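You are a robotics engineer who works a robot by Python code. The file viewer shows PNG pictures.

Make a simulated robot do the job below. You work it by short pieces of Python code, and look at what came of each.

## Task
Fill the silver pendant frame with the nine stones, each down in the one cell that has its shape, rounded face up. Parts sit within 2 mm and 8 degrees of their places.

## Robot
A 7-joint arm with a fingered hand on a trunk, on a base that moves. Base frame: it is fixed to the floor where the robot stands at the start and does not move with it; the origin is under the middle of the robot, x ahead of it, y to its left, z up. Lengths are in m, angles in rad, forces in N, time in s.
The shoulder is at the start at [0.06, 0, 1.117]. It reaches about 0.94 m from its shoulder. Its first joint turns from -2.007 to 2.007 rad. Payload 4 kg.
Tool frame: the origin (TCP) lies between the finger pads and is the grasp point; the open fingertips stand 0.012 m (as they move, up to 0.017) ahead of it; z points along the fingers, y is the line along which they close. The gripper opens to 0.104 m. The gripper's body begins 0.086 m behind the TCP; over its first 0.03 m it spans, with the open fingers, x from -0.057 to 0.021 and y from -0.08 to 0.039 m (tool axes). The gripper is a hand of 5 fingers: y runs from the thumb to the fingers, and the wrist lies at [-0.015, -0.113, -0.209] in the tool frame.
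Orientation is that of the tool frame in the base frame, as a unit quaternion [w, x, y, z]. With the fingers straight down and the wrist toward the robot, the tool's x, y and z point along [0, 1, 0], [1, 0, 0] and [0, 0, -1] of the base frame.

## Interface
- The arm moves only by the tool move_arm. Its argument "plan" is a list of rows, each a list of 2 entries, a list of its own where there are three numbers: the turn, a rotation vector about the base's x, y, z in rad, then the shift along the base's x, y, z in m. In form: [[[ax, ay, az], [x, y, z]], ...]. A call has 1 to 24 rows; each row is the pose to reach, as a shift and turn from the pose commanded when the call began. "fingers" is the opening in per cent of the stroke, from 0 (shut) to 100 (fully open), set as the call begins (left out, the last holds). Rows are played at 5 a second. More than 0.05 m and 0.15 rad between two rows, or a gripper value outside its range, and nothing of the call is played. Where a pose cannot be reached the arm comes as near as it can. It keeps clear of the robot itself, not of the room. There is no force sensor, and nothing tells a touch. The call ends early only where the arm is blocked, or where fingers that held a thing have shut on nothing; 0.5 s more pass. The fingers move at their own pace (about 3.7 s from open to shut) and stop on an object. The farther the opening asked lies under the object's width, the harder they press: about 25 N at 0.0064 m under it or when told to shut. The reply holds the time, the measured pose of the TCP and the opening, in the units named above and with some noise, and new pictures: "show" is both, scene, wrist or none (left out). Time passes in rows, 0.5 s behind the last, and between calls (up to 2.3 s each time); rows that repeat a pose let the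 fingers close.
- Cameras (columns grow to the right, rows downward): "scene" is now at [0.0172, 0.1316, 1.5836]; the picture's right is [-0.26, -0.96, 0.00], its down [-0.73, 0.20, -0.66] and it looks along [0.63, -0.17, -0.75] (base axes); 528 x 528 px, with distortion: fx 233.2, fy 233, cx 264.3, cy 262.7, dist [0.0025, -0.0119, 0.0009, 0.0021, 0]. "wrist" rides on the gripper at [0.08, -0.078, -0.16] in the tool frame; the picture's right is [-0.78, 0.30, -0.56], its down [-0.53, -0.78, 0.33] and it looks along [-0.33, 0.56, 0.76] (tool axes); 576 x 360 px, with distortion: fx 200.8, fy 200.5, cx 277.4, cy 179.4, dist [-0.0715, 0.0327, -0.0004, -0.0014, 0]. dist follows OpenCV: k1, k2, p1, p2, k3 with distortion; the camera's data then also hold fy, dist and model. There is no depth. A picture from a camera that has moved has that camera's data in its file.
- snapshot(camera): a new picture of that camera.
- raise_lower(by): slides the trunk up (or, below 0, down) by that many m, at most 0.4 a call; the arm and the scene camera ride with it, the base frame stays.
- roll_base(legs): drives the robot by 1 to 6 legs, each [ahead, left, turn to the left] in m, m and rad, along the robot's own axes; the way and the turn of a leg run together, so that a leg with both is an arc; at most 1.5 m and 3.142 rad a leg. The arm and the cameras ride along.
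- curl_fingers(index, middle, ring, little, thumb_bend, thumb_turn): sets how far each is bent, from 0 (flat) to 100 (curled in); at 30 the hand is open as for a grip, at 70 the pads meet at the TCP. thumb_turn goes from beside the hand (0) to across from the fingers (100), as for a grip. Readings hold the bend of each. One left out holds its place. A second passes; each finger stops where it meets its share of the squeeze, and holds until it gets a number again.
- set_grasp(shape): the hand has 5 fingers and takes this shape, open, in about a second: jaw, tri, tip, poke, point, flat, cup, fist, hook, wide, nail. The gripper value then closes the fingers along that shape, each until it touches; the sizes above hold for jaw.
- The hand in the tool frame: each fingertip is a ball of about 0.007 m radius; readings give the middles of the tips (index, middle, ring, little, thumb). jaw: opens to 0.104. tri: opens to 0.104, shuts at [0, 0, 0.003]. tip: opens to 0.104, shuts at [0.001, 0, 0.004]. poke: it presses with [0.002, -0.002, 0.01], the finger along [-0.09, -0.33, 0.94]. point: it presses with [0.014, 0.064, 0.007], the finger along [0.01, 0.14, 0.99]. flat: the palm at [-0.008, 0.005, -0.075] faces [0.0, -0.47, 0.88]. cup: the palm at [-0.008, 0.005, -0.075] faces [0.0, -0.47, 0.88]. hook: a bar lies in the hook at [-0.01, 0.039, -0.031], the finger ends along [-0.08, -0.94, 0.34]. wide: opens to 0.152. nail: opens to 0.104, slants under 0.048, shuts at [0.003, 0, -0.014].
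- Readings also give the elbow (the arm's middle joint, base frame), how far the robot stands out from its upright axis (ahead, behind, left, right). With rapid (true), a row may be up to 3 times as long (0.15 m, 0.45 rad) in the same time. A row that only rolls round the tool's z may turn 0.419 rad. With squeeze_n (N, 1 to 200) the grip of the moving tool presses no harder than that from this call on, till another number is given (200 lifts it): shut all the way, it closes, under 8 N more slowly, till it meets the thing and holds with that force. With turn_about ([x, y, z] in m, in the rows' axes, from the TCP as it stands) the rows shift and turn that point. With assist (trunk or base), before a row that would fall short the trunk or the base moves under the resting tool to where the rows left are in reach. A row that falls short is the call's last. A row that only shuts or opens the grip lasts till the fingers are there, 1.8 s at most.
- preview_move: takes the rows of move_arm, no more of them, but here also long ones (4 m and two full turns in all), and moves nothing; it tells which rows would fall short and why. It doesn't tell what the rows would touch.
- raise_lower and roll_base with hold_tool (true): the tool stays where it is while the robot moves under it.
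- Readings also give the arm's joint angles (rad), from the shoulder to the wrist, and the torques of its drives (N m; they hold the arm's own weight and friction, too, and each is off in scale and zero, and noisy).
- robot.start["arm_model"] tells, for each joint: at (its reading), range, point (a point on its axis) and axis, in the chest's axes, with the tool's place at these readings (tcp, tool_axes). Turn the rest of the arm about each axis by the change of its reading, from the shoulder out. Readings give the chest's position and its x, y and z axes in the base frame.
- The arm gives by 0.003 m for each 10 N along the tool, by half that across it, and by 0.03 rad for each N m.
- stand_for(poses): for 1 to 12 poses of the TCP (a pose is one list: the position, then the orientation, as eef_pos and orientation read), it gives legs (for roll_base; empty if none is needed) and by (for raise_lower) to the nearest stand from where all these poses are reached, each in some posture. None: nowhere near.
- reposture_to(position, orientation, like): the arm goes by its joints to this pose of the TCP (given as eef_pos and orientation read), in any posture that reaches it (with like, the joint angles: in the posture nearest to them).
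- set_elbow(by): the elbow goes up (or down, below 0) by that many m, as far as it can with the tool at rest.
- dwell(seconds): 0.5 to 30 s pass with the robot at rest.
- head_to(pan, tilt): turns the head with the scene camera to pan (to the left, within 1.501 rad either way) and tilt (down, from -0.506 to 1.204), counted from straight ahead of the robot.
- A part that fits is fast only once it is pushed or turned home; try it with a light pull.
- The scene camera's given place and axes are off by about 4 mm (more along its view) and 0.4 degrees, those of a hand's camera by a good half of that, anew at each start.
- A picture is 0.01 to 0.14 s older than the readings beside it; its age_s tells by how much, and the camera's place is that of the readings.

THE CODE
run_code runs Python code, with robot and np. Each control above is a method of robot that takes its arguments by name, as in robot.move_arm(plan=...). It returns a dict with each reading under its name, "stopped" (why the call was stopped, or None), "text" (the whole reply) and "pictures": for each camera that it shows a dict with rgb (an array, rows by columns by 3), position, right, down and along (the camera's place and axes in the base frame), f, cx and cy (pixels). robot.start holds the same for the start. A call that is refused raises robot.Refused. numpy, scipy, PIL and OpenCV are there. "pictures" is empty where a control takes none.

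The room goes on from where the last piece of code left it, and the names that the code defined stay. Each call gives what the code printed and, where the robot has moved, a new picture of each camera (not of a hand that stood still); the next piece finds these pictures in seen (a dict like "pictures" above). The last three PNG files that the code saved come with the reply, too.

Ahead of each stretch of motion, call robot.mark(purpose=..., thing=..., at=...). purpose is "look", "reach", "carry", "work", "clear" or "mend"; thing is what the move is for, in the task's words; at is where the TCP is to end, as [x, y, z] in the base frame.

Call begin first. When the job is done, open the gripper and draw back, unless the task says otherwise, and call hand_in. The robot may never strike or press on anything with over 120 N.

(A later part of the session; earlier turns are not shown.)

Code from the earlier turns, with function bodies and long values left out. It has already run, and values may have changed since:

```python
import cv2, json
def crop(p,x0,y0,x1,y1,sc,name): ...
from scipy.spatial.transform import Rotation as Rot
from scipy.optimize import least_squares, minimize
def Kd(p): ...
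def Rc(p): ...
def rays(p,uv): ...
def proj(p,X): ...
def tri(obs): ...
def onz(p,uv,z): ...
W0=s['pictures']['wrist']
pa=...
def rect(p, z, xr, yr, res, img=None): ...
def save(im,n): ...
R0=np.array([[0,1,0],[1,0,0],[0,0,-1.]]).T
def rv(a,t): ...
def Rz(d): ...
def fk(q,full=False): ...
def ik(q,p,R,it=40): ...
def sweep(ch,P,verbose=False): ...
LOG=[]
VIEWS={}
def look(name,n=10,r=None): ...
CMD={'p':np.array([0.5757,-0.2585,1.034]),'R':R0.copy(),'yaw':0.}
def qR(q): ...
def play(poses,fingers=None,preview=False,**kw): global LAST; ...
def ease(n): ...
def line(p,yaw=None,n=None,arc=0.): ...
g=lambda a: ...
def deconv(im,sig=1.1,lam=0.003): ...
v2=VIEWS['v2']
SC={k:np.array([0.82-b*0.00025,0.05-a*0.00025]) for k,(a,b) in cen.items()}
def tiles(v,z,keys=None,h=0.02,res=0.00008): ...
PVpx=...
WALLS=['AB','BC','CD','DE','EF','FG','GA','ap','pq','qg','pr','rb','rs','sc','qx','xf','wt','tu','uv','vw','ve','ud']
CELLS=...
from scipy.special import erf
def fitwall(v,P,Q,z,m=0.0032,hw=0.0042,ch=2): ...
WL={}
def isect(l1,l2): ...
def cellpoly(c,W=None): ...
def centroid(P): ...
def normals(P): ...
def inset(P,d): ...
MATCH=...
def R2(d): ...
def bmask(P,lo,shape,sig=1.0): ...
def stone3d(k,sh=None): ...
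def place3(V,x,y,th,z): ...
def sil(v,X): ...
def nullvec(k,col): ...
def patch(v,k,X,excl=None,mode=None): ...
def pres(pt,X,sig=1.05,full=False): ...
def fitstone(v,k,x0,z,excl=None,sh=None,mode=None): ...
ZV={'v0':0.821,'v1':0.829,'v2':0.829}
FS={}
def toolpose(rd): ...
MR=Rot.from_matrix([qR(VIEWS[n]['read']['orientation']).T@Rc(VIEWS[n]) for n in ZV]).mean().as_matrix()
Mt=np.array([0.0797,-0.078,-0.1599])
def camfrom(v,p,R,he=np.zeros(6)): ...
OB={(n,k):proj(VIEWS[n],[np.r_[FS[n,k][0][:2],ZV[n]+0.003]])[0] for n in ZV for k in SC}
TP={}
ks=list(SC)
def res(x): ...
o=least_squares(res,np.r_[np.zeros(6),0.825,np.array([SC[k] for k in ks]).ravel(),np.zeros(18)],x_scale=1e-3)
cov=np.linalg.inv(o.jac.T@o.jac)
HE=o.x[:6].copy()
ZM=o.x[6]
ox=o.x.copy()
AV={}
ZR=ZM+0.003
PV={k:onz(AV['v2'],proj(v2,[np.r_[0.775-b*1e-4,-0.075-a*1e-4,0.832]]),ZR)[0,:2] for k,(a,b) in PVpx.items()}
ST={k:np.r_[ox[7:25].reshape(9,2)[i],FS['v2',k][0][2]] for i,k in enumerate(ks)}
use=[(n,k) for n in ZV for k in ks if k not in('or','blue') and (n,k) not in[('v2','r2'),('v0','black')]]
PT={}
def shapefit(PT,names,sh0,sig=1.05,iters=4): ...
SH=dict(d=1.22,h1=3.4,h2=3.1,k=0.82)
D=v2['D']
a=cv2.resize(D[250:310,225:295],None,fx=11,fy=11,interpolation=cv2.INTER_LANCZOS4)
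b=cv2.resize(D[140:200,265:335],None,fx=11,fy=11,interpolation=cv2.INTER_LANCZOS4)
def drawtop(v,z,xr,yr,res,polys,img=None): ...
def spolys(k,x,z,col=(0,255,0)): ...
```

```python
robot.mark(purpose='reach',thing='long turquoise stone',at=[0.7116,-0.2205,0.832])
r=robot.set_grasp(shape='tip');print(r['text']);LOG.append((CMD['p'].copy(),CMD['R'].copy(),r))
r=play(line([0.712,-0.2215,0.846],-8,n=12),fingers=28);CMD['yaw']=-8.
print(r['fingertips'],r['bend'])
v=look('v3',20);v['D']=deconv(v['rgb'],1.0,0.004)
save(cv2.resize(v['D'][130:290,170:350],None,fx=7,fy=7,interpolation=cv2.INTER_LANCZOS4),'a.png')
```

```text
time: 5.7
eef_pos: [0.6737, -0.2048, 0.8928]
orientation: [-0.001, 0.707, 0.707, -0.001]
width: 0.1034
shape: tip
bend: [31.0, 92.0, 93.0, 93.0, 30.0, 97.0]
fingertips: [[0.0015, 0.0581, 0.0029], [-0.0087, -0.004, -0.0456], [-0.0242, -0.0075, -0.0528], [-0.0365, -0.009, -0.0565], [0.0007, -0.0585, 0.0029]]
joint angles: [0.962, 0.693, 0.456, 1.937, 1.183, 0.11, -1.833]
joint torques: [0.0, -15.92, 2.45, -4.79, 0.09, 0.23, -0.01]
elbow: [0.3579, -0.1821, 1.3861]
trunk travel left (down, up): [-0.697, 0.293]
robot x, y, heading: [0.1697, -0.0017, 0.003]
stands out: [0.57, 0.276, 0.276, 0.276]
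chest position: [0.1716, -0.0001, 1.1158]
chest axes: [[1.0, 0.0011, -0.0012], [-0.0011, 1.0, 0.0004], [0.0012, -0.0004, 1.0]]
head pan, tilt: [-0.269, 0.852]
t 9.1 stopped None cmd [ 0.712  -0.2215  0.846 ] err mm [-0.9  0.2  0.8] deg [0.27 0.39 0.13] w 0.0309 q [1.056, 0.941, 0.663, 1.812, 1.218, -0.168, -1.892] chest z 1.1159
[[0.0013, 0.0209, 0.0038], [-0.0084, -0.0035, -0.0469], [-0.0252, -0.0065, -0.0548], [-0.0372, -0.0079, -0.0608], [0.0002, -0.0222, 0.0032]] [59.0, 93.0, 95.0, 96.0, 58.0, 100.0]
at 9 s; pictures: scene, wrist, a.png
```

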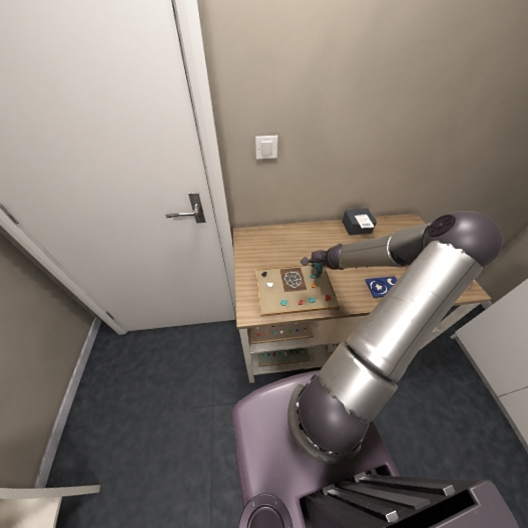

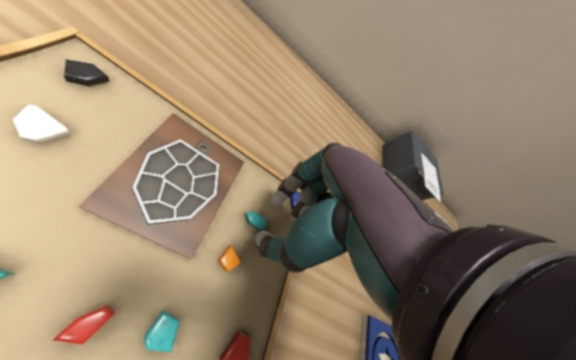

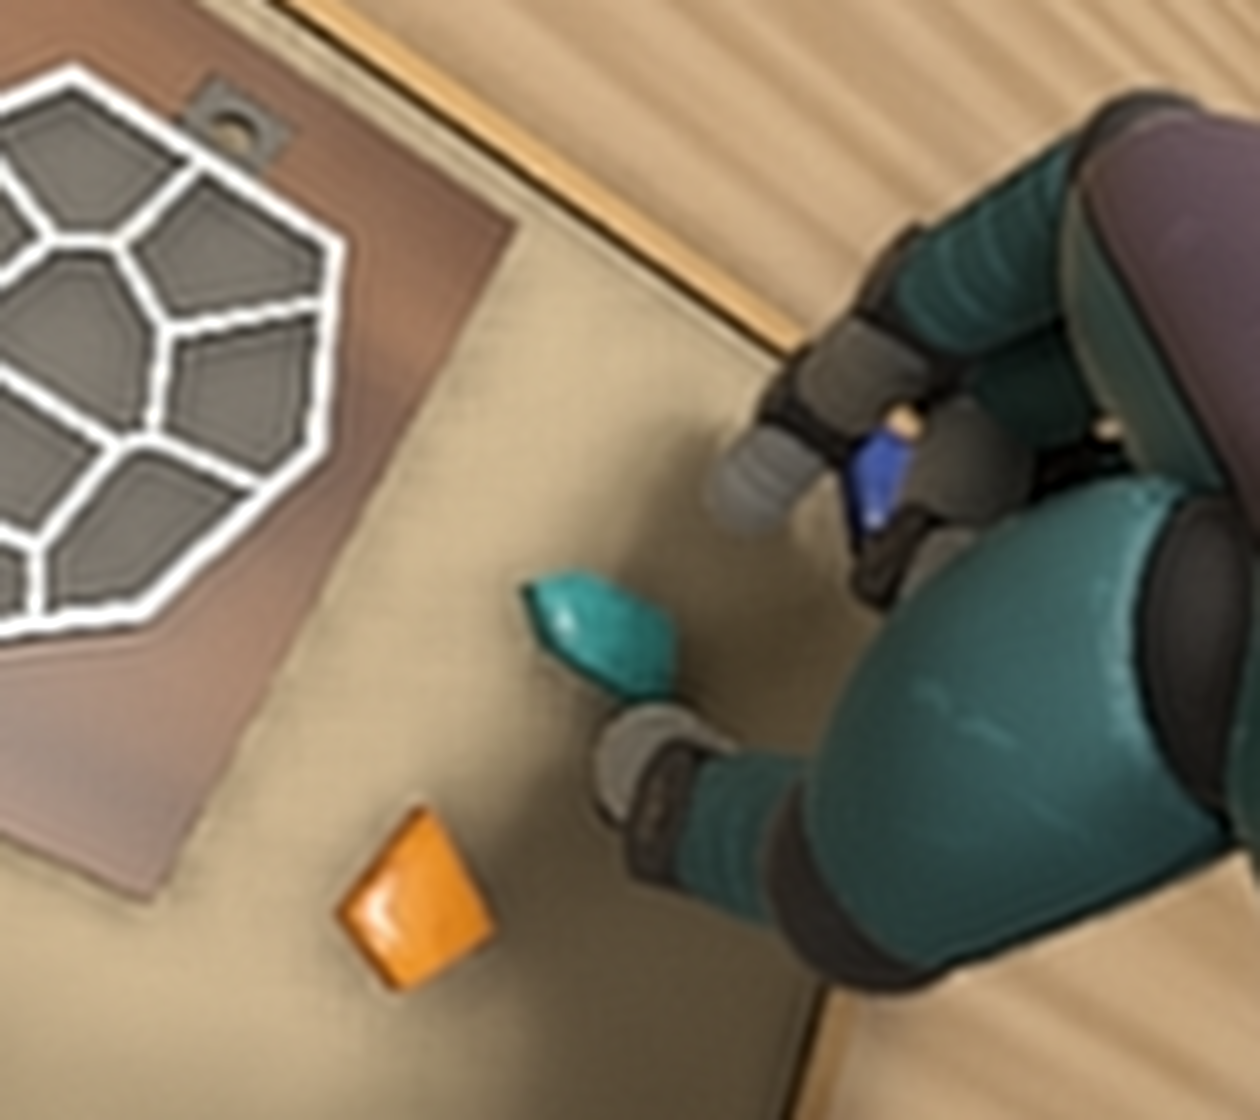

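```python
LUM=np.array([0.299,0.587,0.114],np.float32)
PADpx=[(250,15),(1068,140),(918,1195),(88,1075)]
PAD=np.array([onz(AV['v2'],proj(v2,[np.r_[0.775-b*1e-4,-0.075-a*1e-4,0.832]]),ZM+0.001)[0,:2] for a,b in PADpx]);TPAD=0.0015
def cellpoly(c,W=None):
    W=W or WL;ws=CELLS[c];P=np.array([isect(W[ws[i-1]],W[ws[i]]) for i in range(len(ws))])
    if c=='MC':
        P=np.array([P[0],P[1],isect(W['rs'],W['sc']),isect(W['wt'],W['tu']),isect(W['wt'],W['vw']),isect(W['qx'],W['xf']),P[4]])
    if c=='LR': P=np.array([isect(W['rs'],W['sc']),*P[1:],isect(W['wt'],W['tu'])])
    if c=='LL': P=np.array([P[0],isect(W['qx'],W['xf']),isect(W['wt'],W['vw']),*P[2:]])
    return P
def readpose(v):
    rd=v['read'];t,Rf=fk(rd['joint angles']);R=Rot.from_matrix([qR(rd['orientation']),Rc(v)@MR.T]).mean().as_matrix()
    return (np.array(rd['eef_pos'])*2+v['position']-R@Mt)/3,R
def handmask(v,held=False):
    c=camfrom(v,np.zeros(3),np.eye(3),HE);m=np.zeros((360,576),np.uint8)
    cv2.fillPoly(m,[np.array([(330,140),(576,140),(576,360),(350,360),(345,258),(298,276),(280,262),(282,235),(296,210),(290,172)])],1)
    ft=np.array(v['read']['fingertips']);uv=proj(c,ft[[0,4]]).round().astype(int)
    cv2.line(m,tuple(map(int,uv[0])),(310,168),1,20);cv2.line(m,tuple(map(int,uv[1])),(300,250),1,22)
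    if held: cv2.circle(m,tuple(map(int,proj(c,[[0,0,0.007]])[0].round())),21,1,-1)
    return m>0
def strip(v,P,Q,z,m,hw,excl):
    d=Q-P;L=np.linalg.norm(d);d=d/L;n=np.array([-d[1],d[0]])
    if ((np.array([np.r_[P,z],np.r_[Q,z]])-v['position'])@v['along']).min()<0.04:return None
    uv=proj(v,[np.r_[P,z],np.r_[Q,z]]);lo=np.maximum(np.floor(uv.min(0)-14).astype(int),3);hi=np.minimum(np.ceil(uv.max(0)+14).astype(int),[573,357])
    if (hi-lo).min()<3:return None
    U,V=np.meshgrid(np.arange(lo[0],hi[0]),np.arange(lo[1],hi[1]));px=np.c_[U.ravel(),V.ravel()]
    X=onz(v,px,z)[:,:2]-P;a=X@d;b=X@n;k=(a>m)&(a<L-m)&(abs(b)<hw)
    if k.sum()<12 or (uv<6).any() or (uv>[570,354]).any() or excl[px[k,1],px[k,0]].any():return None
    return v['rgb'][px[k,1],px[k,0]]@LUM,(a[k]-L/2)/(L-2*m),b[k]*1e3,d,n,L
def meas_line(v,P,Q,z,excl,kind):
    m=0.003 if kind=='ridge' else 0.
    S=strip(v,P,Q,z,m,0.0036 if kind=='ridge' else 0.0045,excl)
    if S is None:return None
    I,a,b,d,n,L=S
    def f(x,ret=False):
        t=(b-x[0]-x[1]*a)/x[2];e=erf(t/1.414);gs=np.exp(-t*t/2)
        A=np.c_[gs,gs*a,np.ones_like(a),e,a] if kind=='ridge' else np.c_[e,e*a,np.ones_like(a),a,a*a,e*a*a,b]
        co=np.linalg.lstsq(A,I,rcond=None)[0]
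        return co if ret else np.r_[A@co-I,x[1]*2]
    o=least_squares(f,[0,0,1.1],bounds=([-3,-3,0.3],[3,3,3]),xtol=1e-3);x=o.x;co=f(x,True)
    if abs(co[0])<(35 if kind=='ridge' else 8) or o.fun.std()>0.17*abs(co[0]):return None
    M=(P+Q)/2;Lm=L-2*m
    return proj(v,[np.r_[M+d*Lm*t+n*(x[0]+x[1]*t)*1e-3,z] for t in(-0.29,0.29)])
MEAS={};EPOCH={k:0 for k in ks};ONMAT=set(ks);PLACED={};SPOS={(k,0):ST[k].copy() for k in ks};DP={n:ox[25+6*i:31+6*i].copy() for i,n in enumerate(ZV)}
def adjpose(n): return TP[n][0]+DP[n][:3],Rot.from_rotvec(DP[n][3:]).as_matrix()@TP[n][1]
def adj(n): AV[n]=camfrom(VIEWS[n],*adjpose(n),HE);return AV[n]
def fitstone(v,k,x0,z,excl=None,sh=None,mode=None,sig=1.65):
    V=stone3d(k,sh);x=np.array(x0,float)
    for it in range(2):
        pt=patch(v,k,place3(V,*x,z),excl,mode)
        o=least_squares(lambda d:pres(pt,place3(V,*(x+d*[1e-3,1e-3,3]),z),sig),np.zeros(3),loss='soft_l1',f_scale=0.04,xtol=1e-3,ftol=1e-4);x=x+o.x*[1e-3,1e-3,3]
    return x,o.fun.std(),pt
def measure(n,held=False,stones=True,verbose=True):
    v=adj(n);V0=VIEWS[n]
    if 'ctx' not in V0:V0['ctx']=dict(held=held,mat=[(k,EPOCH[k]) for k in ks if k in ONMAT],placed=dict(PLACED))
    ctx=V0['ctx'];hm=handmask(v,ctx['held']);ex=hm.astype(np.uint8)
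    for k,X in ctx['placed'].items(): cv2.fillPoly(ex,[sil(v,X).round().astype(np.int32)],1)
    ex=cv2.dilate(ex,np.ones((3,3),np.uint8))>0
    M={'w':{},'p':[],'s':{}}
    for w in WALLS:
        if w=='pq':continue
        u=meas_line(v,*WL[w],ZR,ex,'ridge')
        if u is not None:M['w'][w]=u
    for i in range(4):
        P,Q=PAD[i],PAD[(i+1)%4]
        for j in range(4):
            u=meas_line(v,P+(Q-P)*(0.05+0.225*j),P+(Q-P)*(0.275+0.225*j),ZM+TPAD/2,ex,'step')
            if u is not None:M['p'].append((i,u))
    if stones:
      for k,e in ctx['mat']:
        X=place3(stone3d(k),*SPOS[k,e],ZM)
        if ((X-v['position'])@v['along']).min()<0.04:continue
        S=sil(v,X)
        if (S<4).any() or (S>[572,356]).any():continue
        if hm[S[:,1].astype(int),S[:,0].astype(int)].mean()>0.3:continue
        try:x,sd,pt=fitstone(v,k,SPOS[k,e],ZM,cv2.dilate(hm.astype(np.uint8),np.ones((3,3),np.uint8))>0)
        except Exception as ee:continue
        if sd<0.12:M['s'][k,e]=(proj(v,[np.r_[x[:2],ZM+0.003]])[0],x[2],sd);PT[n,k]=(x,pt)
    MEAS[n]=M
    if verbose:print(n,len(M['w']),len(M['p']),{k[0]:(round(float(a[1]),1),round(float(a[2]),3)) for k,a in M['s'].items()})
def campose(p,R,he): return p+R@(Mt+he[:3]),R@Rot.from_rotvec(he[3:6]).as_matrix()@MR
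IDC=dict(W0);IDC['right'],IDC['down'],IDC['along']=np.eye(3)
def prep(n):
    M=MEAS[n];f=lambda L:rays(IDC,np.concatenate(L)) if L else np.zeros((0,3))
    return dict(wi=np.repeat([WALLS.index(w) for w in M['w']],2).astype(int),wr=f(list(M['w'].values())),pi=np.repeat([i for i,u in M['p']],2).astype(int),pr=f([u for i,u in M['p']]),sk=list(M['s']),sr=f([a[0][None] for a in M['s'].values()]),ss=np.array([max(0.15,a[2]*5)*(1.5 if k[0] in('or','blue') else 1) for k,a in M['s'].items()]))
def vres(pr,C,Rm,WA,pad,sp,zm,zr,tp):
    def hit(r,z):
        w=r@Rm.T;t=(z-C[2])/w[:,2];return C[:2]+w[:,:2]*t[:,None],t*r[:,2]/200.*np.sqrt(1/abs(w[:,2]))
    def dist(X,P,Q):
        d=Q-P;return ((X-P)[:,1]*d[:,0]-(X-P)[:,0]*d[:,1])/np.linalg.norm(d,axis=1)
    X,sc=hit(pr['wr'],zr);r1=dist(X,WA[pr['wi'],0],WA[pr['wi'],1])/sc/np.where(pr['wi']<7,0.25,0.18)
    pn=normals(pad);near=((C[:2]-pad)*pn).sum(1)>0
    X,sc=hit(pr['pr'],zm+tp*(~near[pr['pi']]));r2=dist(X,pad[pr['pi']],pad[(pr['pi']+1)%4])/sc/0.22
    X,sc=hit(pr['sr'],zm+0.003);r3=((X-np.array([sp[k][:2] for k in pr['sk']]).reshape(-1,2))/(sc*pr['ss'])[:,None]).ravel()
    return np.r_[r1,r2,r3]
SP_,SR_=0.0005,np.radians(0.12)
def rob(r):return np.sign(r)*np.sqrt(2*4*(np.sqrt(1+r*r/4)-1))
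def locate(n):
    pr=prep(n);WA=np.array([WL[w] for w in WALLS])
    f=lambda d:np.r_[d[:3]/0.0007,d[3:]/np.radians(0.15),rob(vres(pr,*campose(TP[n][0]+d[:3],Rot.from_rotvec(d[3:]).as_matrix()@TP[n][1],HE),WA,PAD,SPOS,ZM,ZR,TPAD))]
    o=least_squares(f,DP[n],x_scale=1e-3);DP[n]=o.x;adj(n);return o.fun[6:].std()
def addview(n,held=False,verbose=True):
    TP[n]=readpose(VIEWS[n]);DP[n]=np.zeros(6)
    measure(n,held,False,False);locate(n);measure(n,held,True,verbose);sd=locate(n)
    print(n,'dp mm',(DP[n][:3]*1e3).round(2),'deg',np.degrees(DP[n][3:]).round(2),'sd %.2f'%sd)
def BA(names=None,verbose=True):
    global HE,ZM,ZR,TPAD,PAD
    from scipy.sparse import lil_matrix
    names=names or list(MEAS);prs=[prep(n) for n in names];WA0=np.array([WL[w] for w in WALLS]);d=WA0[:,1]-WA0[:,0];wn=np.c_[-d[:,1],d[:,0]]/np.linalg.norm(d,axis=1)[:,None]
    sk=list(SPOS);ns=len(sk);ng=9+44+8+2*ns
    def un(x):
        return x[:6],x[6],x[7],x[8],WA0+x[9:53].reshape(22,2,1)*wn[:,None],PAD+x[53:61].reshape(4,2),{k:SPOS[k][:2]+x[61+2*i:63+2*i] for i,k in enumerate(sk)}
    def fv(G,i,dd):
        he,zm,zr,tp,WA,pad,sp=G;n=names[i]
        return np.r_[dd[:3]/SP_,dd[3:]/SR_,rob(vres(prs[i],*campose(TP[n][0]+dd[:3],Rot.from_rotvec(dd[3:]).as_matrix()@TP[n][1],he),WA,pad,sp,zm,zr,tp))]
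    def parts(x):
        G=un(x);return [np.r_[x[:3]/0.002,x[3:6]/np.radians(0.25),x[9:ng]/0.01]]+[fv(G,i,x[ng+6*i:ng+6*i+6]) for i in range(len(names))]
    f=lambda x:np.concatenate(parts(x))
    x=np.r_[HE,ZM,ZR,TPAD,np.zeros(52+2*ns),np.concatenate([DP[n] for n in names])]
    off=np.cumsum([0]+[len(a) for a in parts(x)])
    for it in range(5):
        r0=f(x);J=np.zeros((len(r0),len(x)))
        for j in range(ng):
            y=x.copy();y[j]+=1e-6;J[:,j]=(f(y)-r0)/1e-6
        for j in range(6):
            y=x.copy();y[ng+j::6]+=1e-6;dr=(f(y)-r0)/1e-6
            for i in range(len(names)):J[off[i+1]:off[i+2],ng+6*i+j]=dr[off[i+1]:off[i+2]]
        H=J.T@J;dx=-np.linalg.solve(H,J.T@r0);x+=dx
        if abs(dx).max()<3e-5:break
    sd=np.sqrt(np.diag(np.linalg.inv(H)));P_=parts(x)
    HE,ZM,ZR,TPAD,WA,PAD,sp=un(x)
    for i,w in enumerate(WALLS):WL[w]=(WA[i,0],WA[i,1])
    for k in sk:SPOS[k][:2]=sp[k]
    for i,n in enumerate(names):DP[n]=x[ng+6*i:ng+6*i+6].copy();adj(n)
    print('HE',(HE[:3]*1e3).round(2),np.degrees(HE[3:]).round(2),'sd',(sd[:3]*1e3).round(2),'ZM %.4f+-%.4f ridge +%.2f pad %.2f'%(ZM,sd[6],(ZR-ZM)*1e3,TPAD*1e3),'rms %.2f'%r0.std())
    if verbose:
        for i,n in enumerate(names):print(n,(DP[n][:3]*1e3).round(2),np.degrees(DP[n][3:]).round(2),'sd %.2f'%P_[i+1][6:].std())
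for n in ZV:measure(n)
addview('v3')
BA()
for n in MEAS:measure(n)
BA()
print(SPOS)
v=AV['v3'];p,R=adjpose('v3')
im=np.clip(cv2.resize(v['D'][180:260,230:310],None,fx=12,fy=12,interpolation=cv2.INTER_LANCZOS4)*1.4,0,255).astype(np.uint8)
for t,rad in zip(np.array(v['read']['fingertips'])[[0,4]],(0.006,0.007)):
    X=p+R@t;u=(proj(v,[X])[0]-[230,180]+.5)*12;cv2.circle(im,tuple(map(int,u)),int(rad/np.linalg.norm(X-v['position'])*200*12*1.03),(255,0,0),1)
for P,col in spolys('t3',SPOS['t3',0],ZM):cv2.polylines(im,[((proj(v,P)-[230,180]+.5)*12).astype(np.int32)],True,col,1)
save(im,'a.png')
save(drawtop(v,ZR,(0.66,0.785),(-0.19,-0.08),0.0001,[(inset(cellpoly(c),0.00122),(255,0,0)) for c in CELLS]),'b.png')
```

```text
v0 6 13 {'black': (165.9, 0.055), 'white': (174.3, 0.017), 't1': (-57.8, 0.018), 'r1': (38.3, 0.02), 't2': (-77.8, 0.018), 'r2': (-155.2, 0.016), 'or': (-30.1, 0.054), 't3': (-80.4, 0.015), 'blue': (-147.7, 0.043)}
v1 18 16 {'black': (147.1, 0.024), 'white': (170.1, 0.02), 't1': (-55.9, 0.021), 'r1': (38.4, 0.02), 't2': (-76.9, 0.02), 'r2': (-157.0, 0.018), 'or': (-32.1, 0.107), 't3': (-78.4, 0.016), 'blue': (-163.6, 0.054)}
v2 21 16 {'black': (148.5, 0.025), 'white': (170.2, 0.027), 't1': (-56.1, 0.034), 'r1': (37.6, 0.024), 't2': (-76.3, 0.021), 'r2': (-156.3, 0.071), 'or': (-32.6, 0.093), 't3': (-78.9, 0.033)}
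v3 21 16 {'black': (147.7, 0.047), 'white': (170.0, 0.075), 'r1': (37.2, 0.041), 't2': (-76.3, 0.039), 't3': (-75.7, 0.036)}
v3 dp mm [ 1.4  -0.3  -0.11] deg [ 0.06  0.27 -0.17] sd 1.50
HE [ 0.4   0.96 -0.04] [ 0.01 -0.06  0.15] sd [1.32 1.34 2.  ] ZM 0.8173+-0.0021 ridge +3.56 pad 1.25 rms 0.61
v0 [ 0.37 -0.2   0.19] [-0.01 -0.03  0.03] sd 0.81
v1 [-0.53  0.11  0.08] [ 0.01 -0.04  0.03] sd 0.88
v2 [-0.21  0.18 -0.49] [-0.05  0.05  0.  ] sd 0.42
v3 [ 0.42 -0.12  0.23] [ 0.03  0.03 -0.11] sd 0.56
v0 3 15 {'black': (166.0, 0.054), 'white': (175.6, 0.016), 't1': (-58.0, 0.018), 'r1': (36.9, 0.019), 't2': (-77.5, 0.019), 'r2': (-155.9, 0.014), 'or': (-29.6, 0.054), 't3': (-80.0, 0.015), 'blue': (-147.8, 0.042)}
v1 16 16 {'black': (147.3, 0.023), 'white': (170.8, 0.022), 't1': (-56.3, 0.022), 'r1': (37.8, 0.019), 't2': (-76.6, 0.024), 'r2': (-157.4, 0.015), 'or': (-31.6, 0.108), 't3': (-78.2, 0.016), 'blue': (-163.4, 0.055)}
v2 21 16 {'black': (148.8, 0.027), 'white': (170.8, 0.027), 't1': (-56.6, 0.032), 'r1': (37.1, 0.02), 't2': (-76.1, 0.028), 'r2': (-157.0, 0.057), 'or': (-33.0, 0.093), 't3': (-78.9, 0.034)}
v3 21 15 {'black': (148.1, 0.055), 'white': (170.3, 0.069), 'r1': (36.7, 0.036), 't2': (-76.0, 0.051), 't3': (-75.4, 0.038)}
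HE [ 0.7   1.01 -0.02] [ 0.05 -0.14  0.08] sd [1.32 1.34 2.  ] ZM 0.8177+-0.0021 ridge +3.14 pad -0.95 rms 0.54
v0 [ 0.3  -0.17  0.28] [-0.04 -0.11  0.01] sd 0.91
v1 [-0.35  0.18  0.08] [-0.   -0.04  0.03] sd 0.53
v2 [-0.2   0.14 -0.58] [-0.03  0.09  0.02] sd 0.42
v3 [ 0.29 -0.16  0.22] [ 0.04  0.07 -0.08] sd 0.54
{('black', 0): array([  0.7756,  -0.0272, 148.3015]), ('white', 0): array([  0.7187,  -0.033 , 170.1693]), ('t1', 0): array([  0.6251,  -0.0614, -55.8619]), ('r1', 0): array([ 0.6087, -0.1231, 37.7867]), ('t2', 0): array([  0.6077,  -0.1679, -76.233 ]), ('r2', 0): array([   0.5999,   -0.23  , -155.4619]), ('or', 0): array([  0.6667,  -0.2002, -31.7304]), ('t3', 0): array([  0.7115,  -0.2178, -79.6602]), ('blue', 0): array([   0.7548,   -0.2654, -164.3275])}
at 9 s; pictures: a.png, b.png
```

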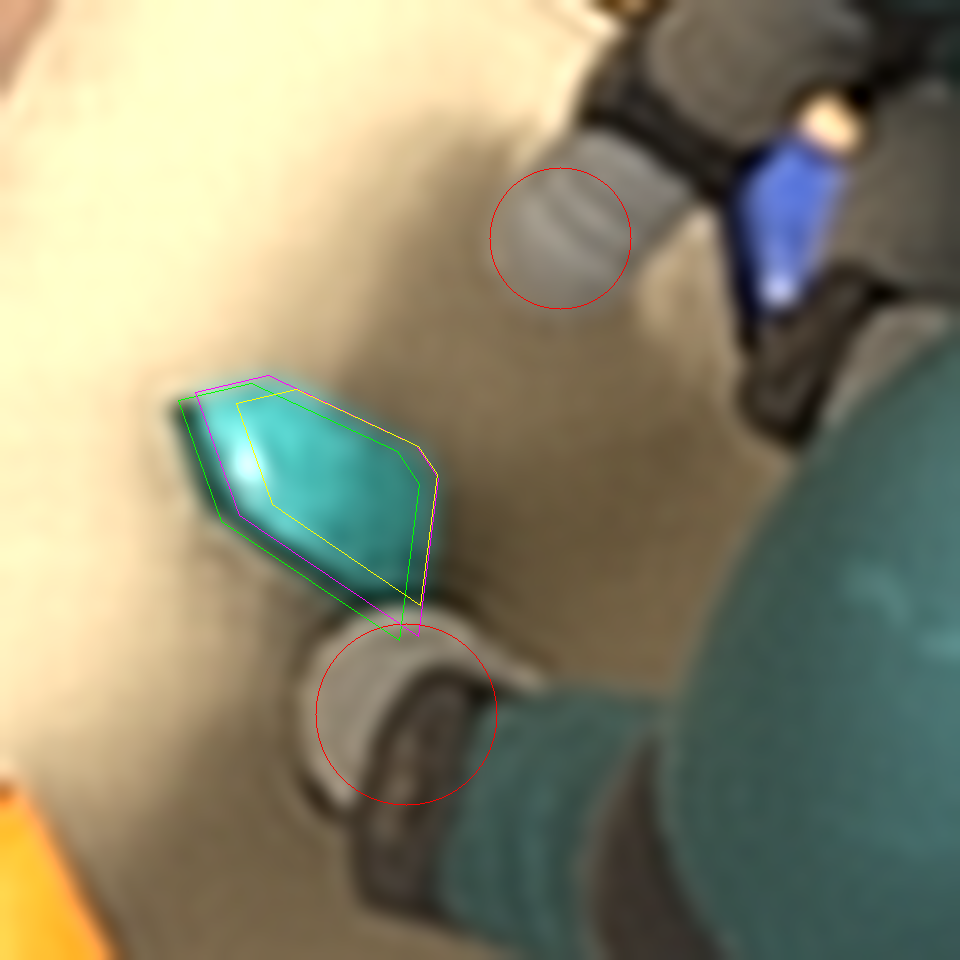

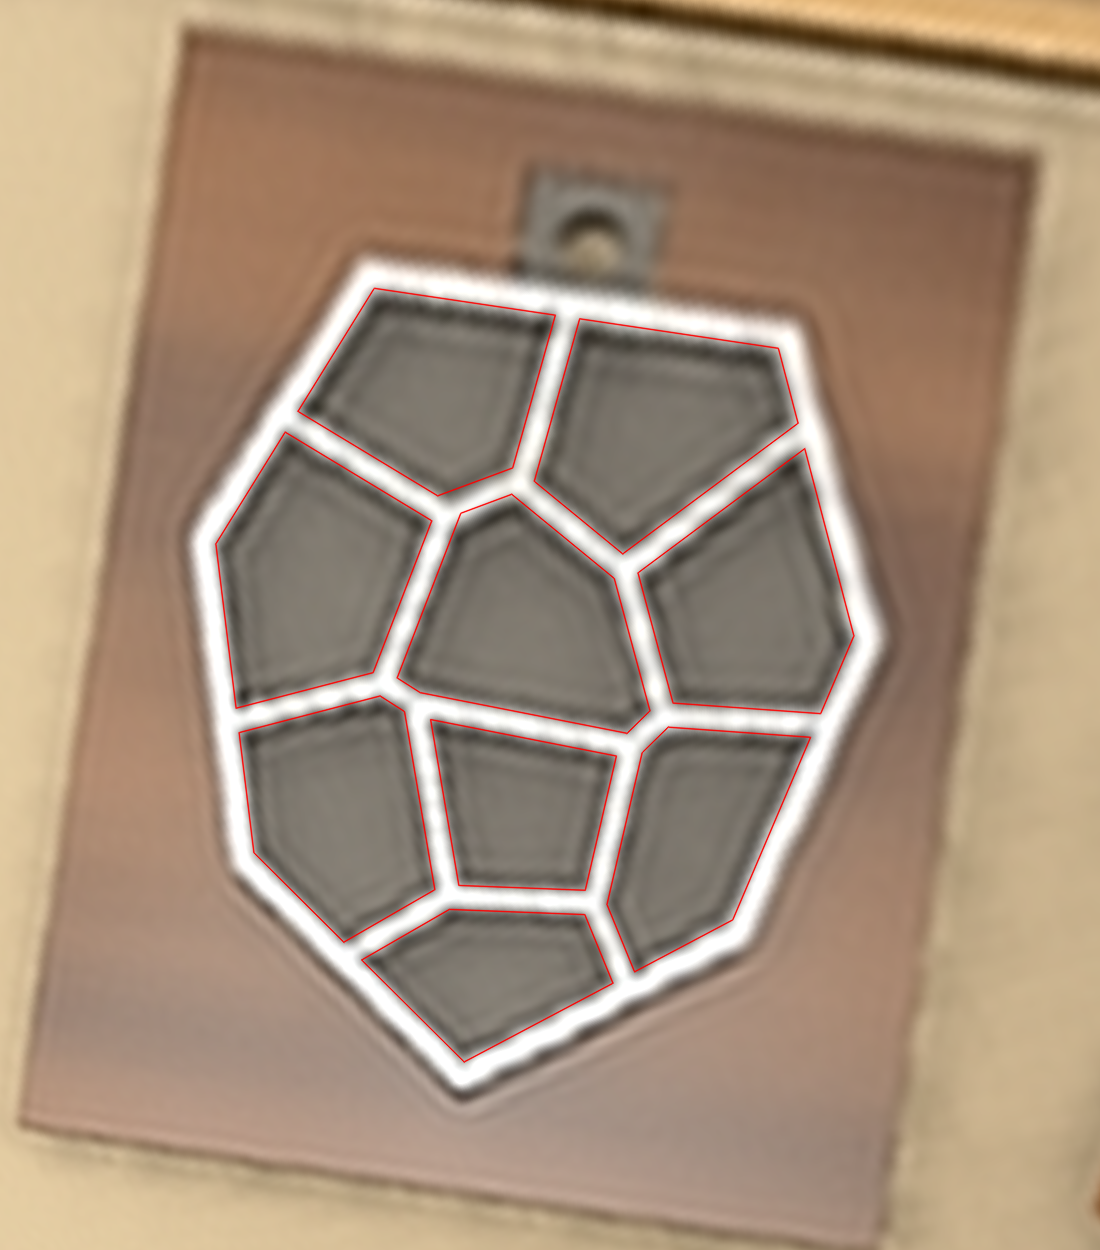

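```python
def pinch(k,e_idx,e_th,off=0.,verbose=True):
    # returns pinch centre (stone frame) and axis angle (thumb -> index)
    c=MATCH[k][0];C=cellpoly(c);cc=centroid(C);P=inset(C,SH['d']*1e-3)-cc;n=normals(P)
    def ed(w):
        A,B=WL[w];d=(B-A)/np.linalg.norm(B-A);m=np.array([-d[1],d[0]]);m*=np.sign((A-cc)@m);return int(np.argmax(n@m))
    i,j=ed(e_idx),ed(e_th);a=n[i]-n[j];a/=np.linalg.norm(a);l=np.array([-a[1],a[0]]);N=len(P)
    ri=sorted([P[i]@l,P[(i+1)%N]@l]);rj=sorted([P[j]@l,P[(j+1)%N]@l]);lo,hi=max(ri[0],rj[0]),min(ri[1],rj[1])
    mg=min(0.0045,(hi-lo)/2);t=np.clip(0,lo+mg,hi-mg)+off
    ci=t*l+a*((P[i]-t*l)@n[i])/(a@n[i]);cj=t*l+a*((P[j]-t*l)@n[j])/(a@n[j])
    mid=(ci+cj)/2+l*0.006*(n[i]@l)
    if verbose:print(k,'width %.1f overlap %.1f..%.1f t %.1f wedge %.0f axis %.1f'%(np.linalg.norm(ci-cj)*1e3,lo*1e3,hi*1e3,t*1e3,2*np.degrees(np.arcsin(n[i]@l)),np.degrees(np.arctan2(a[1],a[0]))))
    return mid,np.degrees(np.arctan2(a[1],a[0])),np.linalg.norm(ci-cj)
def wrap(a,c=0):return (a-c+180)%360-180+c
def grasp_pose(k,g,x,z,yc=0):
    yaw=wrap(g[1]+x[2],yc);R=Rz(yaw)@R0;return np.r_[x[:2]+R2(x[2])@g[0],z]-R@[0.0007,0,0],yaw
SPOS['t3',0][2]=-78.5
G={'t3':pinch('t3','tu','CD')}
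p,yaw=grasp_pose('t3',G['t3'],SPOS['t3',0],0.8270);print(p,yaw,adjpose('v3')[0]-CMD['p'])
r=play(line(p+[0.0005,0,0],yaw,n=5),fingers=23);CMD['yaw']=yaw
print(r['fingertips'],r['bend'],r['joint torques'],LOG[-2][2]['joint torques'])
def see(n,N=16,held=False):
    v=look(n,N);v['D']=deconv(v['rgb'],1.0,0.004);v['cmd']=(CMD['p'].copy(),CMD['R'].copy());addview(n,held)
    p,R=adjpose(n);print('  true-cmd mm',((p-CMD['p'])*1e3).round(2),'deg',np.degrees(Rot.from_matrix(R@CMD['R'].T).as_rotvec()).round(2),'tcp above mat %.2f'%((p[2]-ZM)*1e3));return AV[n]
def zoom(n,polys=(),box=(225,180,305,260),sc=12,tips=False,gain=1.25):
    v=AV[n];x0,y0,x1,y1=box;p,R=adjpose(n)
    im=(255*np.clip(cv2.resize(v['D'][y0:y1,x0:x1],None,fx=sc,fy=sc,interpolation=cv2.INTER_LANCZOS4)/255,0,1)**(1/gain)).astype(np.uint8)
    if tips:
      for t,rad in zip(np.array(v['read']['fingertips'])[[0,4]],(0.0065,0.008)):
        X=p+R@t;u=(proj(v,[X])[0]-[x0,y0]+.5)*sc;cv2.circle(im,tuple(map(int,u)),int(rad/np.linalg.norm(X-v['position'])*200*sc*1.03),(255,0,0),1)
    for P,col in polys:cv2.polylines(im,[((proj(v,P)-[x0,y0]+.5)*sc).astype(np.int32)],True,col,1,cv2.LINE_AA)
    return im
see('v4')
save(np.hstack([zoom('v4',sc=9),zoom('v4',spolys('t3',SPOS['t3',0],ZM),tips=True,sc=9)]),'a.png')
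```

```text
t3 width 13.9 overlap -6.0..7.0 t 0.0 wedge 10 axis 71.9
[ 0.7118 -0.218   0.827 ] -6.56983192228148 [-0.0006  0.0003  0.0008]
t 10.6 stopped None cmd [ 0.7123 -0.218   0.827 ] err mm [-1.8  0.1  1.8] deg [ 0.25  0.07 -0.24] w 0.0239 q [1.098, 1.021, 0.721, 1.806, 1.093, -0.213, -1.85] chest z 1.1158
[[-0.0002, 0.0195, 0.0044], [-0.0082, -0.0045, -0.047], [-0.0252, -0.0067, -0.0559], [-0.0365, -0.0083, -0.0617], [-0.0001, -0.0198, 0.0024]] [60.0, 93.0, 95.0, 96.0, 61.0, 100.0] [0.74, -17.46, 5.38, -3.1, -0.27, 0.14, 0.04] [0.66, -17.12, 4.72, -3.83, -0.04, 0.19, -0.05]
v4 21 14 {'black': (148.0, 0.062), 'white': (170.1, 0.088), 'r1': (36.9, 0.043), 'or': (-33.4, 0.1), 't3': (-76.0, 0.041)}
v4 dp mm [ 0.05 -0.06 -0.28] deg [0.04 0.12 0.03] sd 0.60
  true-cmd mm [-1.16  0.13  1.33] deg [ 0.33  0.23 -0.23] tcp above mat 10.63
at 11 s; pictures: scene, wrist, a.png
```

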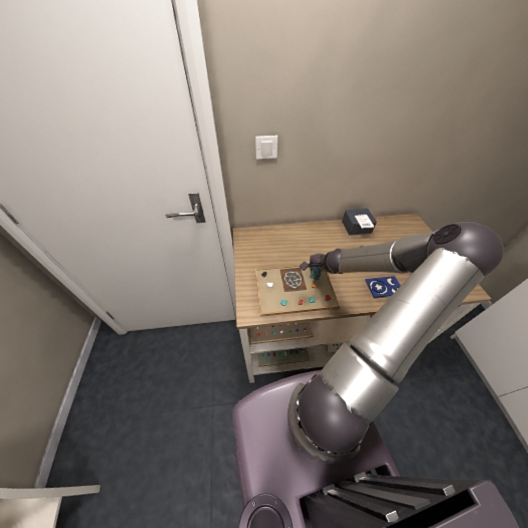

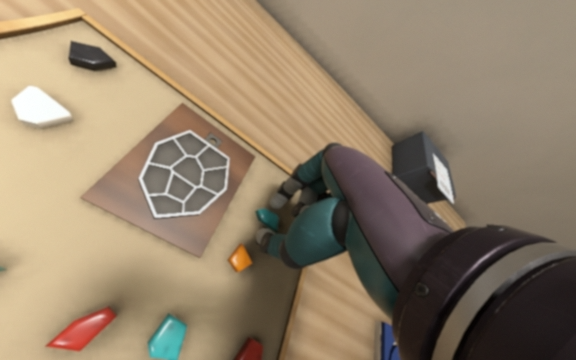

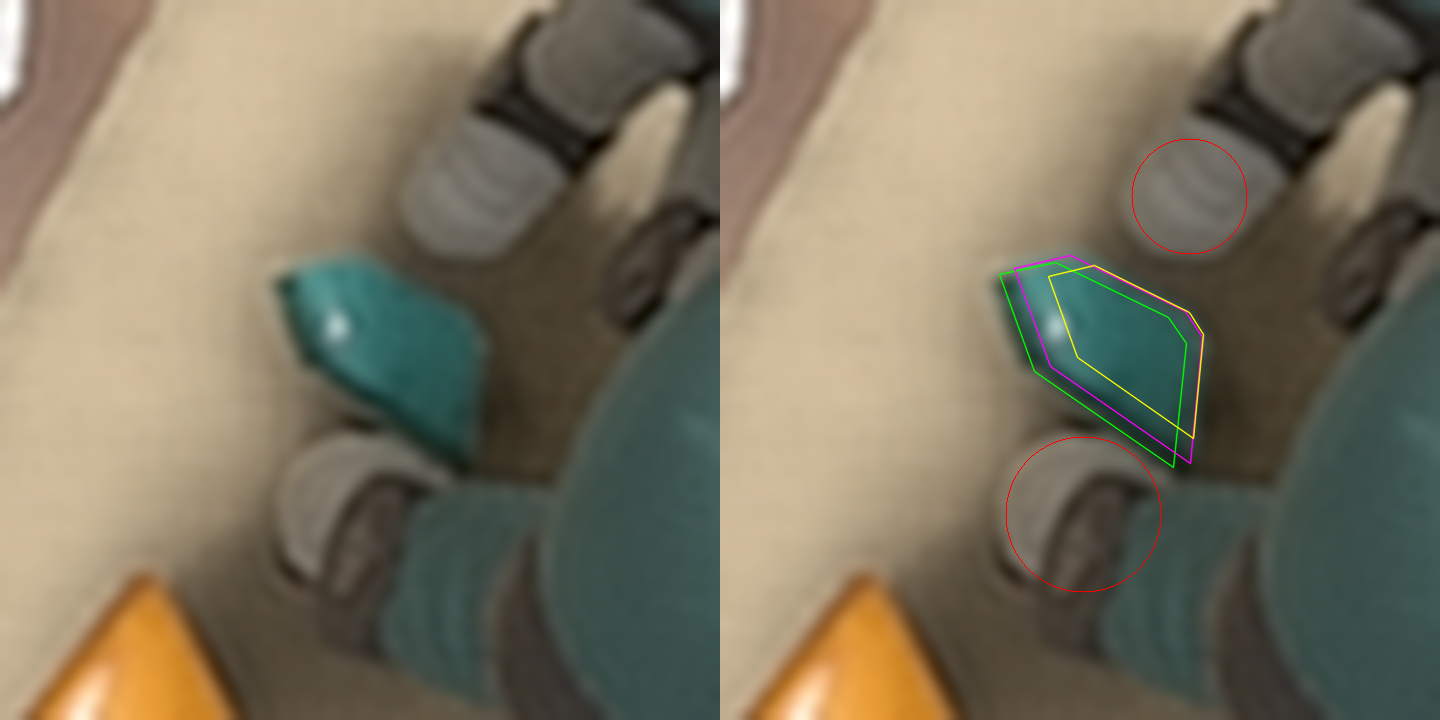

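```python
r=play(line(CMD['p']+[0.0005,0,-0.002],n=2))
print(r['fingertips'],r['bend'],r['joint torques'],LOG[-2][2]['joint torques'])
t,Rt,ps,ax=fk(r['joint angles'],True);print('dtau per N up',-np.cross(ax,t-ps)[:,2])
see('v5')
save(np.hstack([zoom('v5',sc=9),zoom('v5',spolys('t3',SPOS['t3',0],ZM),tips=True,sc=9)]),'a.png')
```

```text
t 11.2 stopped None cmd [ 0.7128 -0.218   0.825 ] err mm [-2.  -0.3  1.9] deg [ 0.33  0.14 -0.24] w 0.0238 q [1.101, 1.03, 0.723, 1.805, 1.084, -0.216, -1.847] chest z 1.1158
[[-0.0002, 0.0195, 0.0044], [-0.0082, -0.0045, -0.047], [-0.0252, -0.0067, -0.0559], [-0.0365, -0.0083, -0.0617], [-0.0001, -0.0198, 0.0024]] [60.0, 93.0, 95.0, 96.0, 61.0, 100.0] [0.64, -17.36, 5.25, -3.41, -0.27, 0.23, 0.04] [0.74, -17.46, 5.38, -3.1, -0.27, 0.14, 0.04]
dtau per N up [ 0.0001  0.4112 -0.2816  0.1954  0.0136 -0.0437 -0.0092]
v5 21 15 {'black': (147.8, 0.063), 'white': (170.2, 0.093), 'r1': (37.0, 0.045), 'or': (-32.7, 0.101), 't3': (-72.9, 0.038)}
v5 dp mm [-0.04  0.56 -0.54] deg [0.06 0.08 0.02] sd 0.78
  true-cmd mm [-1.99  0.01  1.07] deg [ 0.38  0.23 -0.26] tcp above mat 8.38
at 11 s; pictures: scene, wrist, a.png
```

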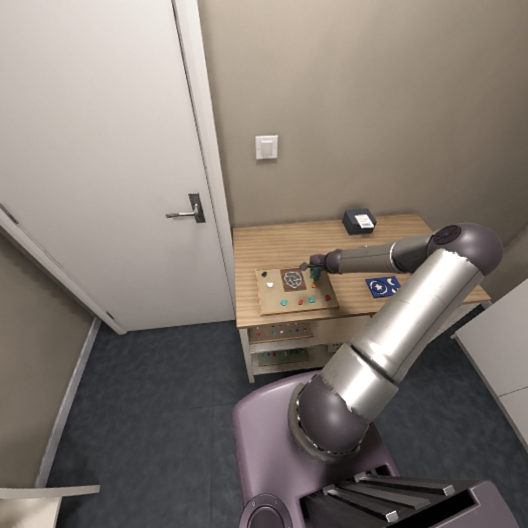

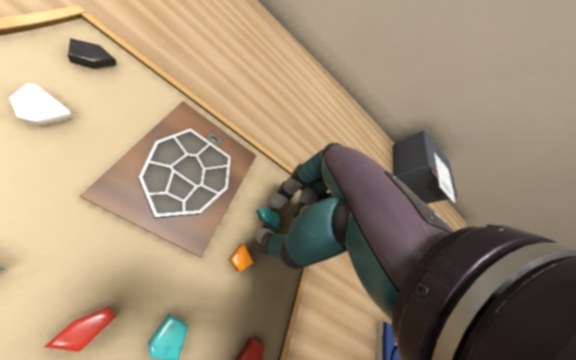

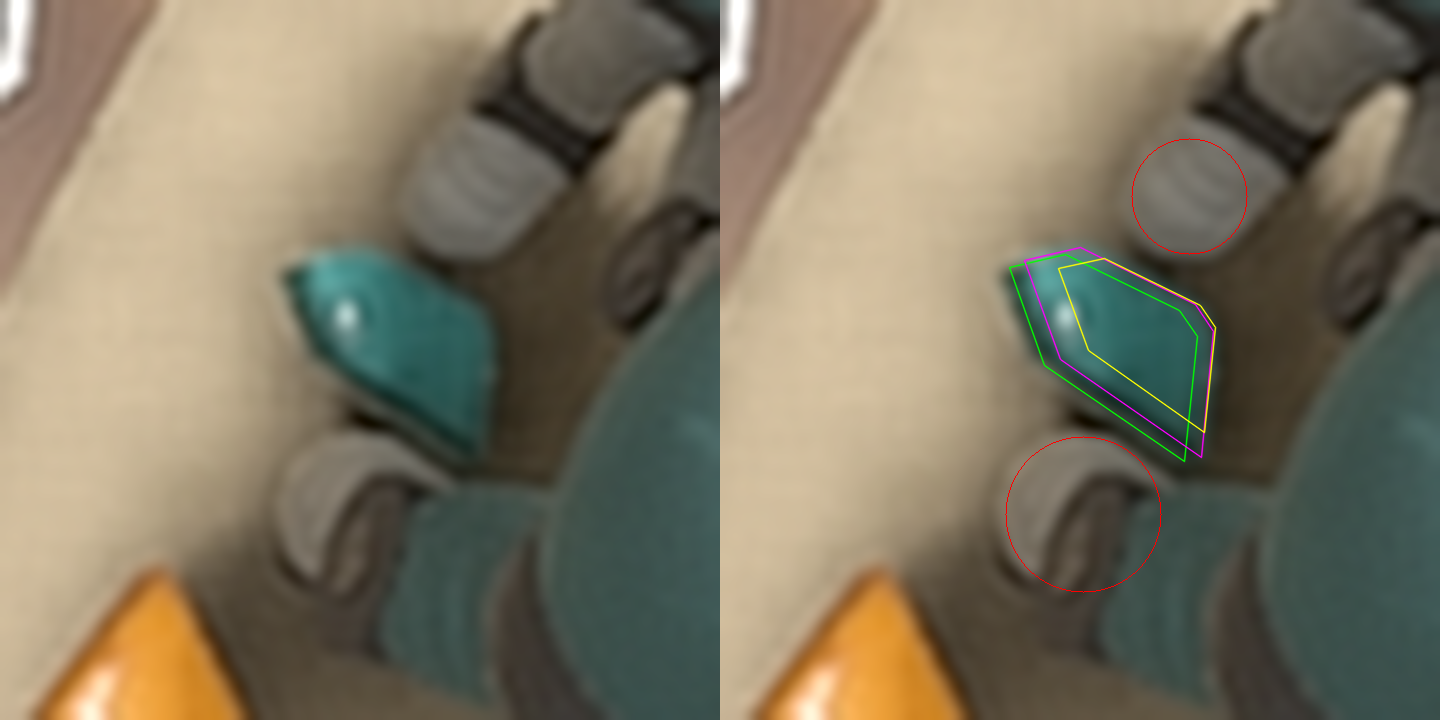

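```python
BA()
def tipzoom(n,idx,rad,sc=16,h=16):
    v=AV[n];p,R=adjpose(n);X=p+R@np.array(v['read']['fingertips'][idx]);u=proj(v,[X])[0].round().astype(int)
    d=X-v['position'];d/=np.linalg.norm(d);a=np.cross(d,[0,0,1.]);a/=np.linalg.norm(a);b=np.cross(d,a);t=np.linspace(0,6.283,40)[:,None]
    return zoom(n,[(X+rad*(a*np.cos(t)+b*np.sin(t)),(255,0,0))],(u[0]-h,u[1]-h,u[0]+h,u[1]+h),sc)
save(np.vstack([np.hstack([tipzoom('v1',4,0.008),tipzoom('v1',1,0.0068),tipzoom('v1',3,0.0062)]),np.hstack([tipzoom('v3',4,0.008),tipzoom('v2',0,0.0068),tipzoom('v3',0,0.0068)])]),'a.png')
use={u:x for u,x in PT.items() if u[1] not in('or','blue') and u not in[('v2','r2'),('v0','black')] and u[0]!='v5'}
for kk in(0.7,0.85):
    sh,xs=shapefit(use,['d','h1','h2','sig'],dict(d=1.2,h1=4.,h2=3,k=kk),1.65)
save(np.vstack([zoom('v5',spolys('white',SPOS['white',0],ZM)[:1]+spolys('black',SPOS['black',0],ZM)[:1],(0,30,130,135),10,gain=1.0)]),'b.png')
```

```text
HE [ 0.97  0.9  -0.01] [ 0.02 -0.19  0.06] sd [1.29 1.31 2.  ] ZM 0.8179+-0.0021 ridge +3.25 pad -0.51 rms 0.55
v0 [ 0.29 -0.17  0.24] [-0.05 -0.12  0.  ] sd 0.93
v1 [-0.35  0.24  0.08] [-0.01 -0.05  0.03] sd 0.63
v2 [-0.21  0.05 -0.48] [-0.06  0.05  0.01] sd 0.57
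v3 [ 0.29 -0.29  0.42] [ 0.03  0.03 -0.09] sd 0.39
v4 [ 0.06 -0.21 -0.02] [0.01 0.06 0.02] sd 0.36
v5 [-0.04  0.4  -0.24] [0.03 0.03 0.  ] sd 0.56
{'d': 1.03, 'h1': 1.57, 'h2': 4.56, 'k': 0.7, 'sig': 1.66} 0.04197775450175592 [0.021  0.0945 0.0817 0.0221]
{'d': 1.09, 'h1': 2.21, 'h2': 2.37, 'k': 0.85, 'sig': 1.69} 0.04482587569000756 [0.0254 0.1445 0.087  0.0236]
at 11 s; pictures: a.png, b.png
```

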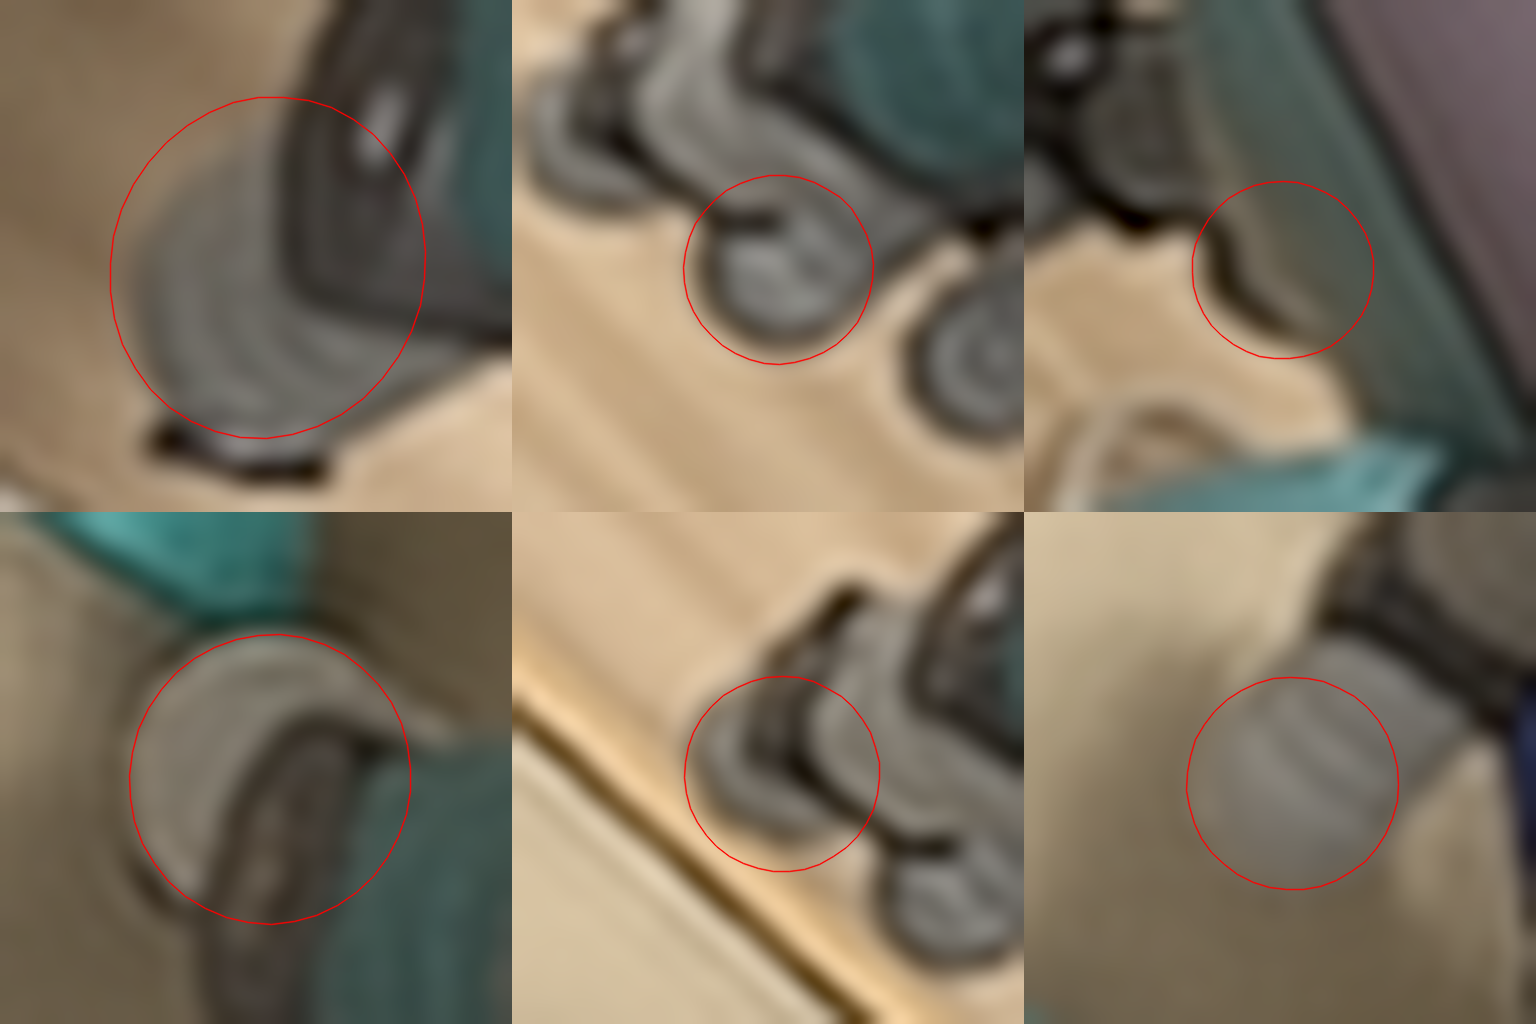

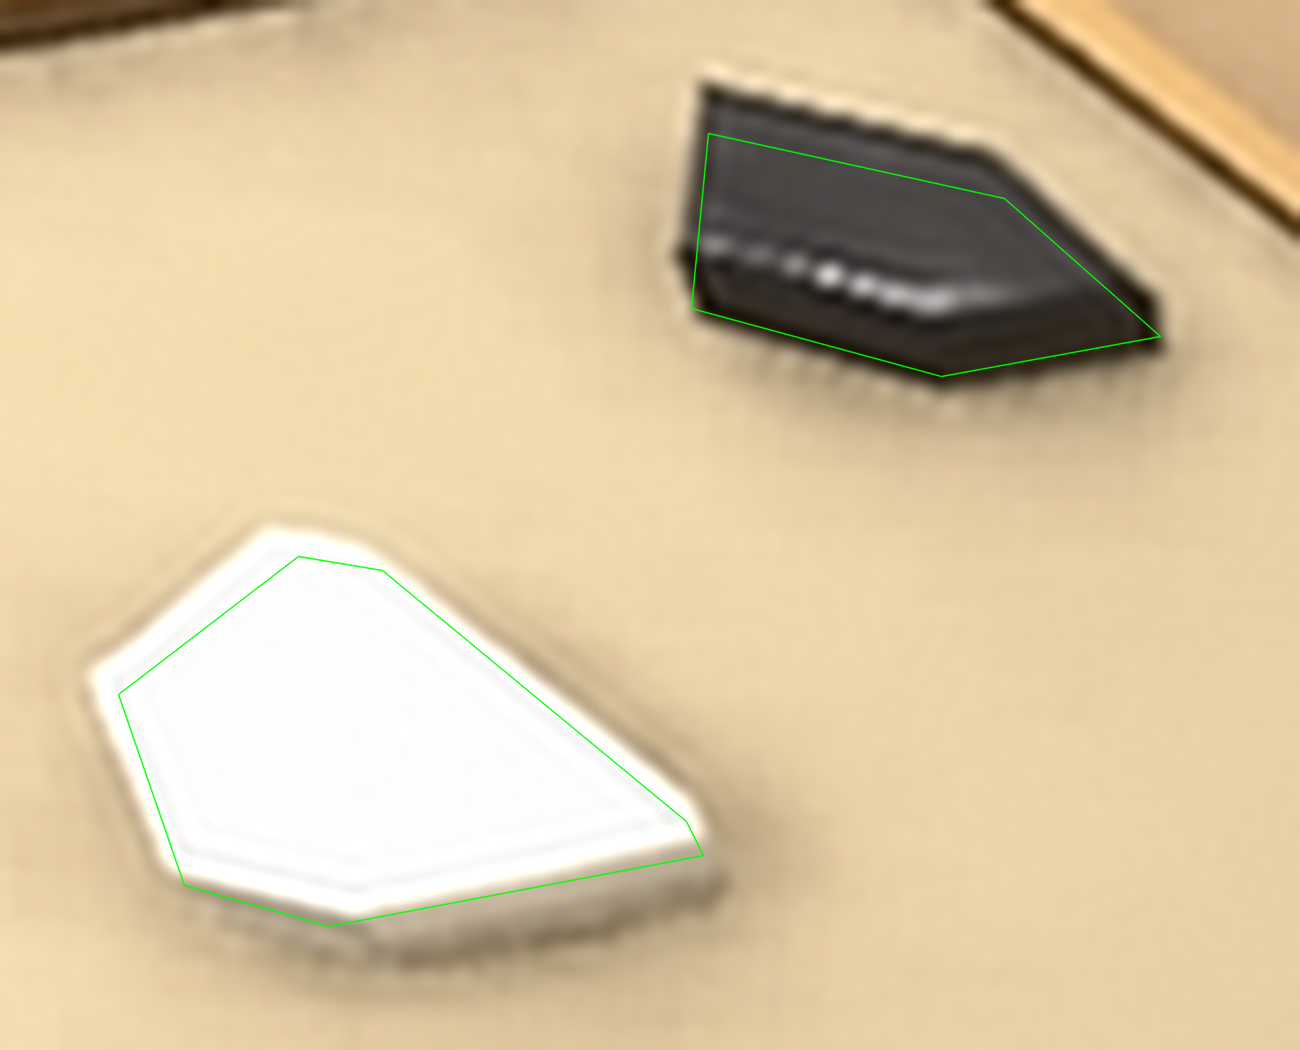

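```python
vv=look('tmp',60);VIEWS['v5']['rgb']=(vv['rgb']*60+VIEWS['v5']['rgb']*16)/76;VIEWS['v5']['D']=deconv(VIEWS['v5']['rgb'],1.0,0.0015);v=adj('v5')
import matplotlib
matplotlib.use('Agg');import matplotlib.pyplot as plt
```

```text
Traceback (most recent call last):
  File "code19", line 3, in <module>
    import matplotlib
ModuleNotFoundError: No module named 'matplotlib'
at 11 s; pictures: none, as the robot has not moved
```

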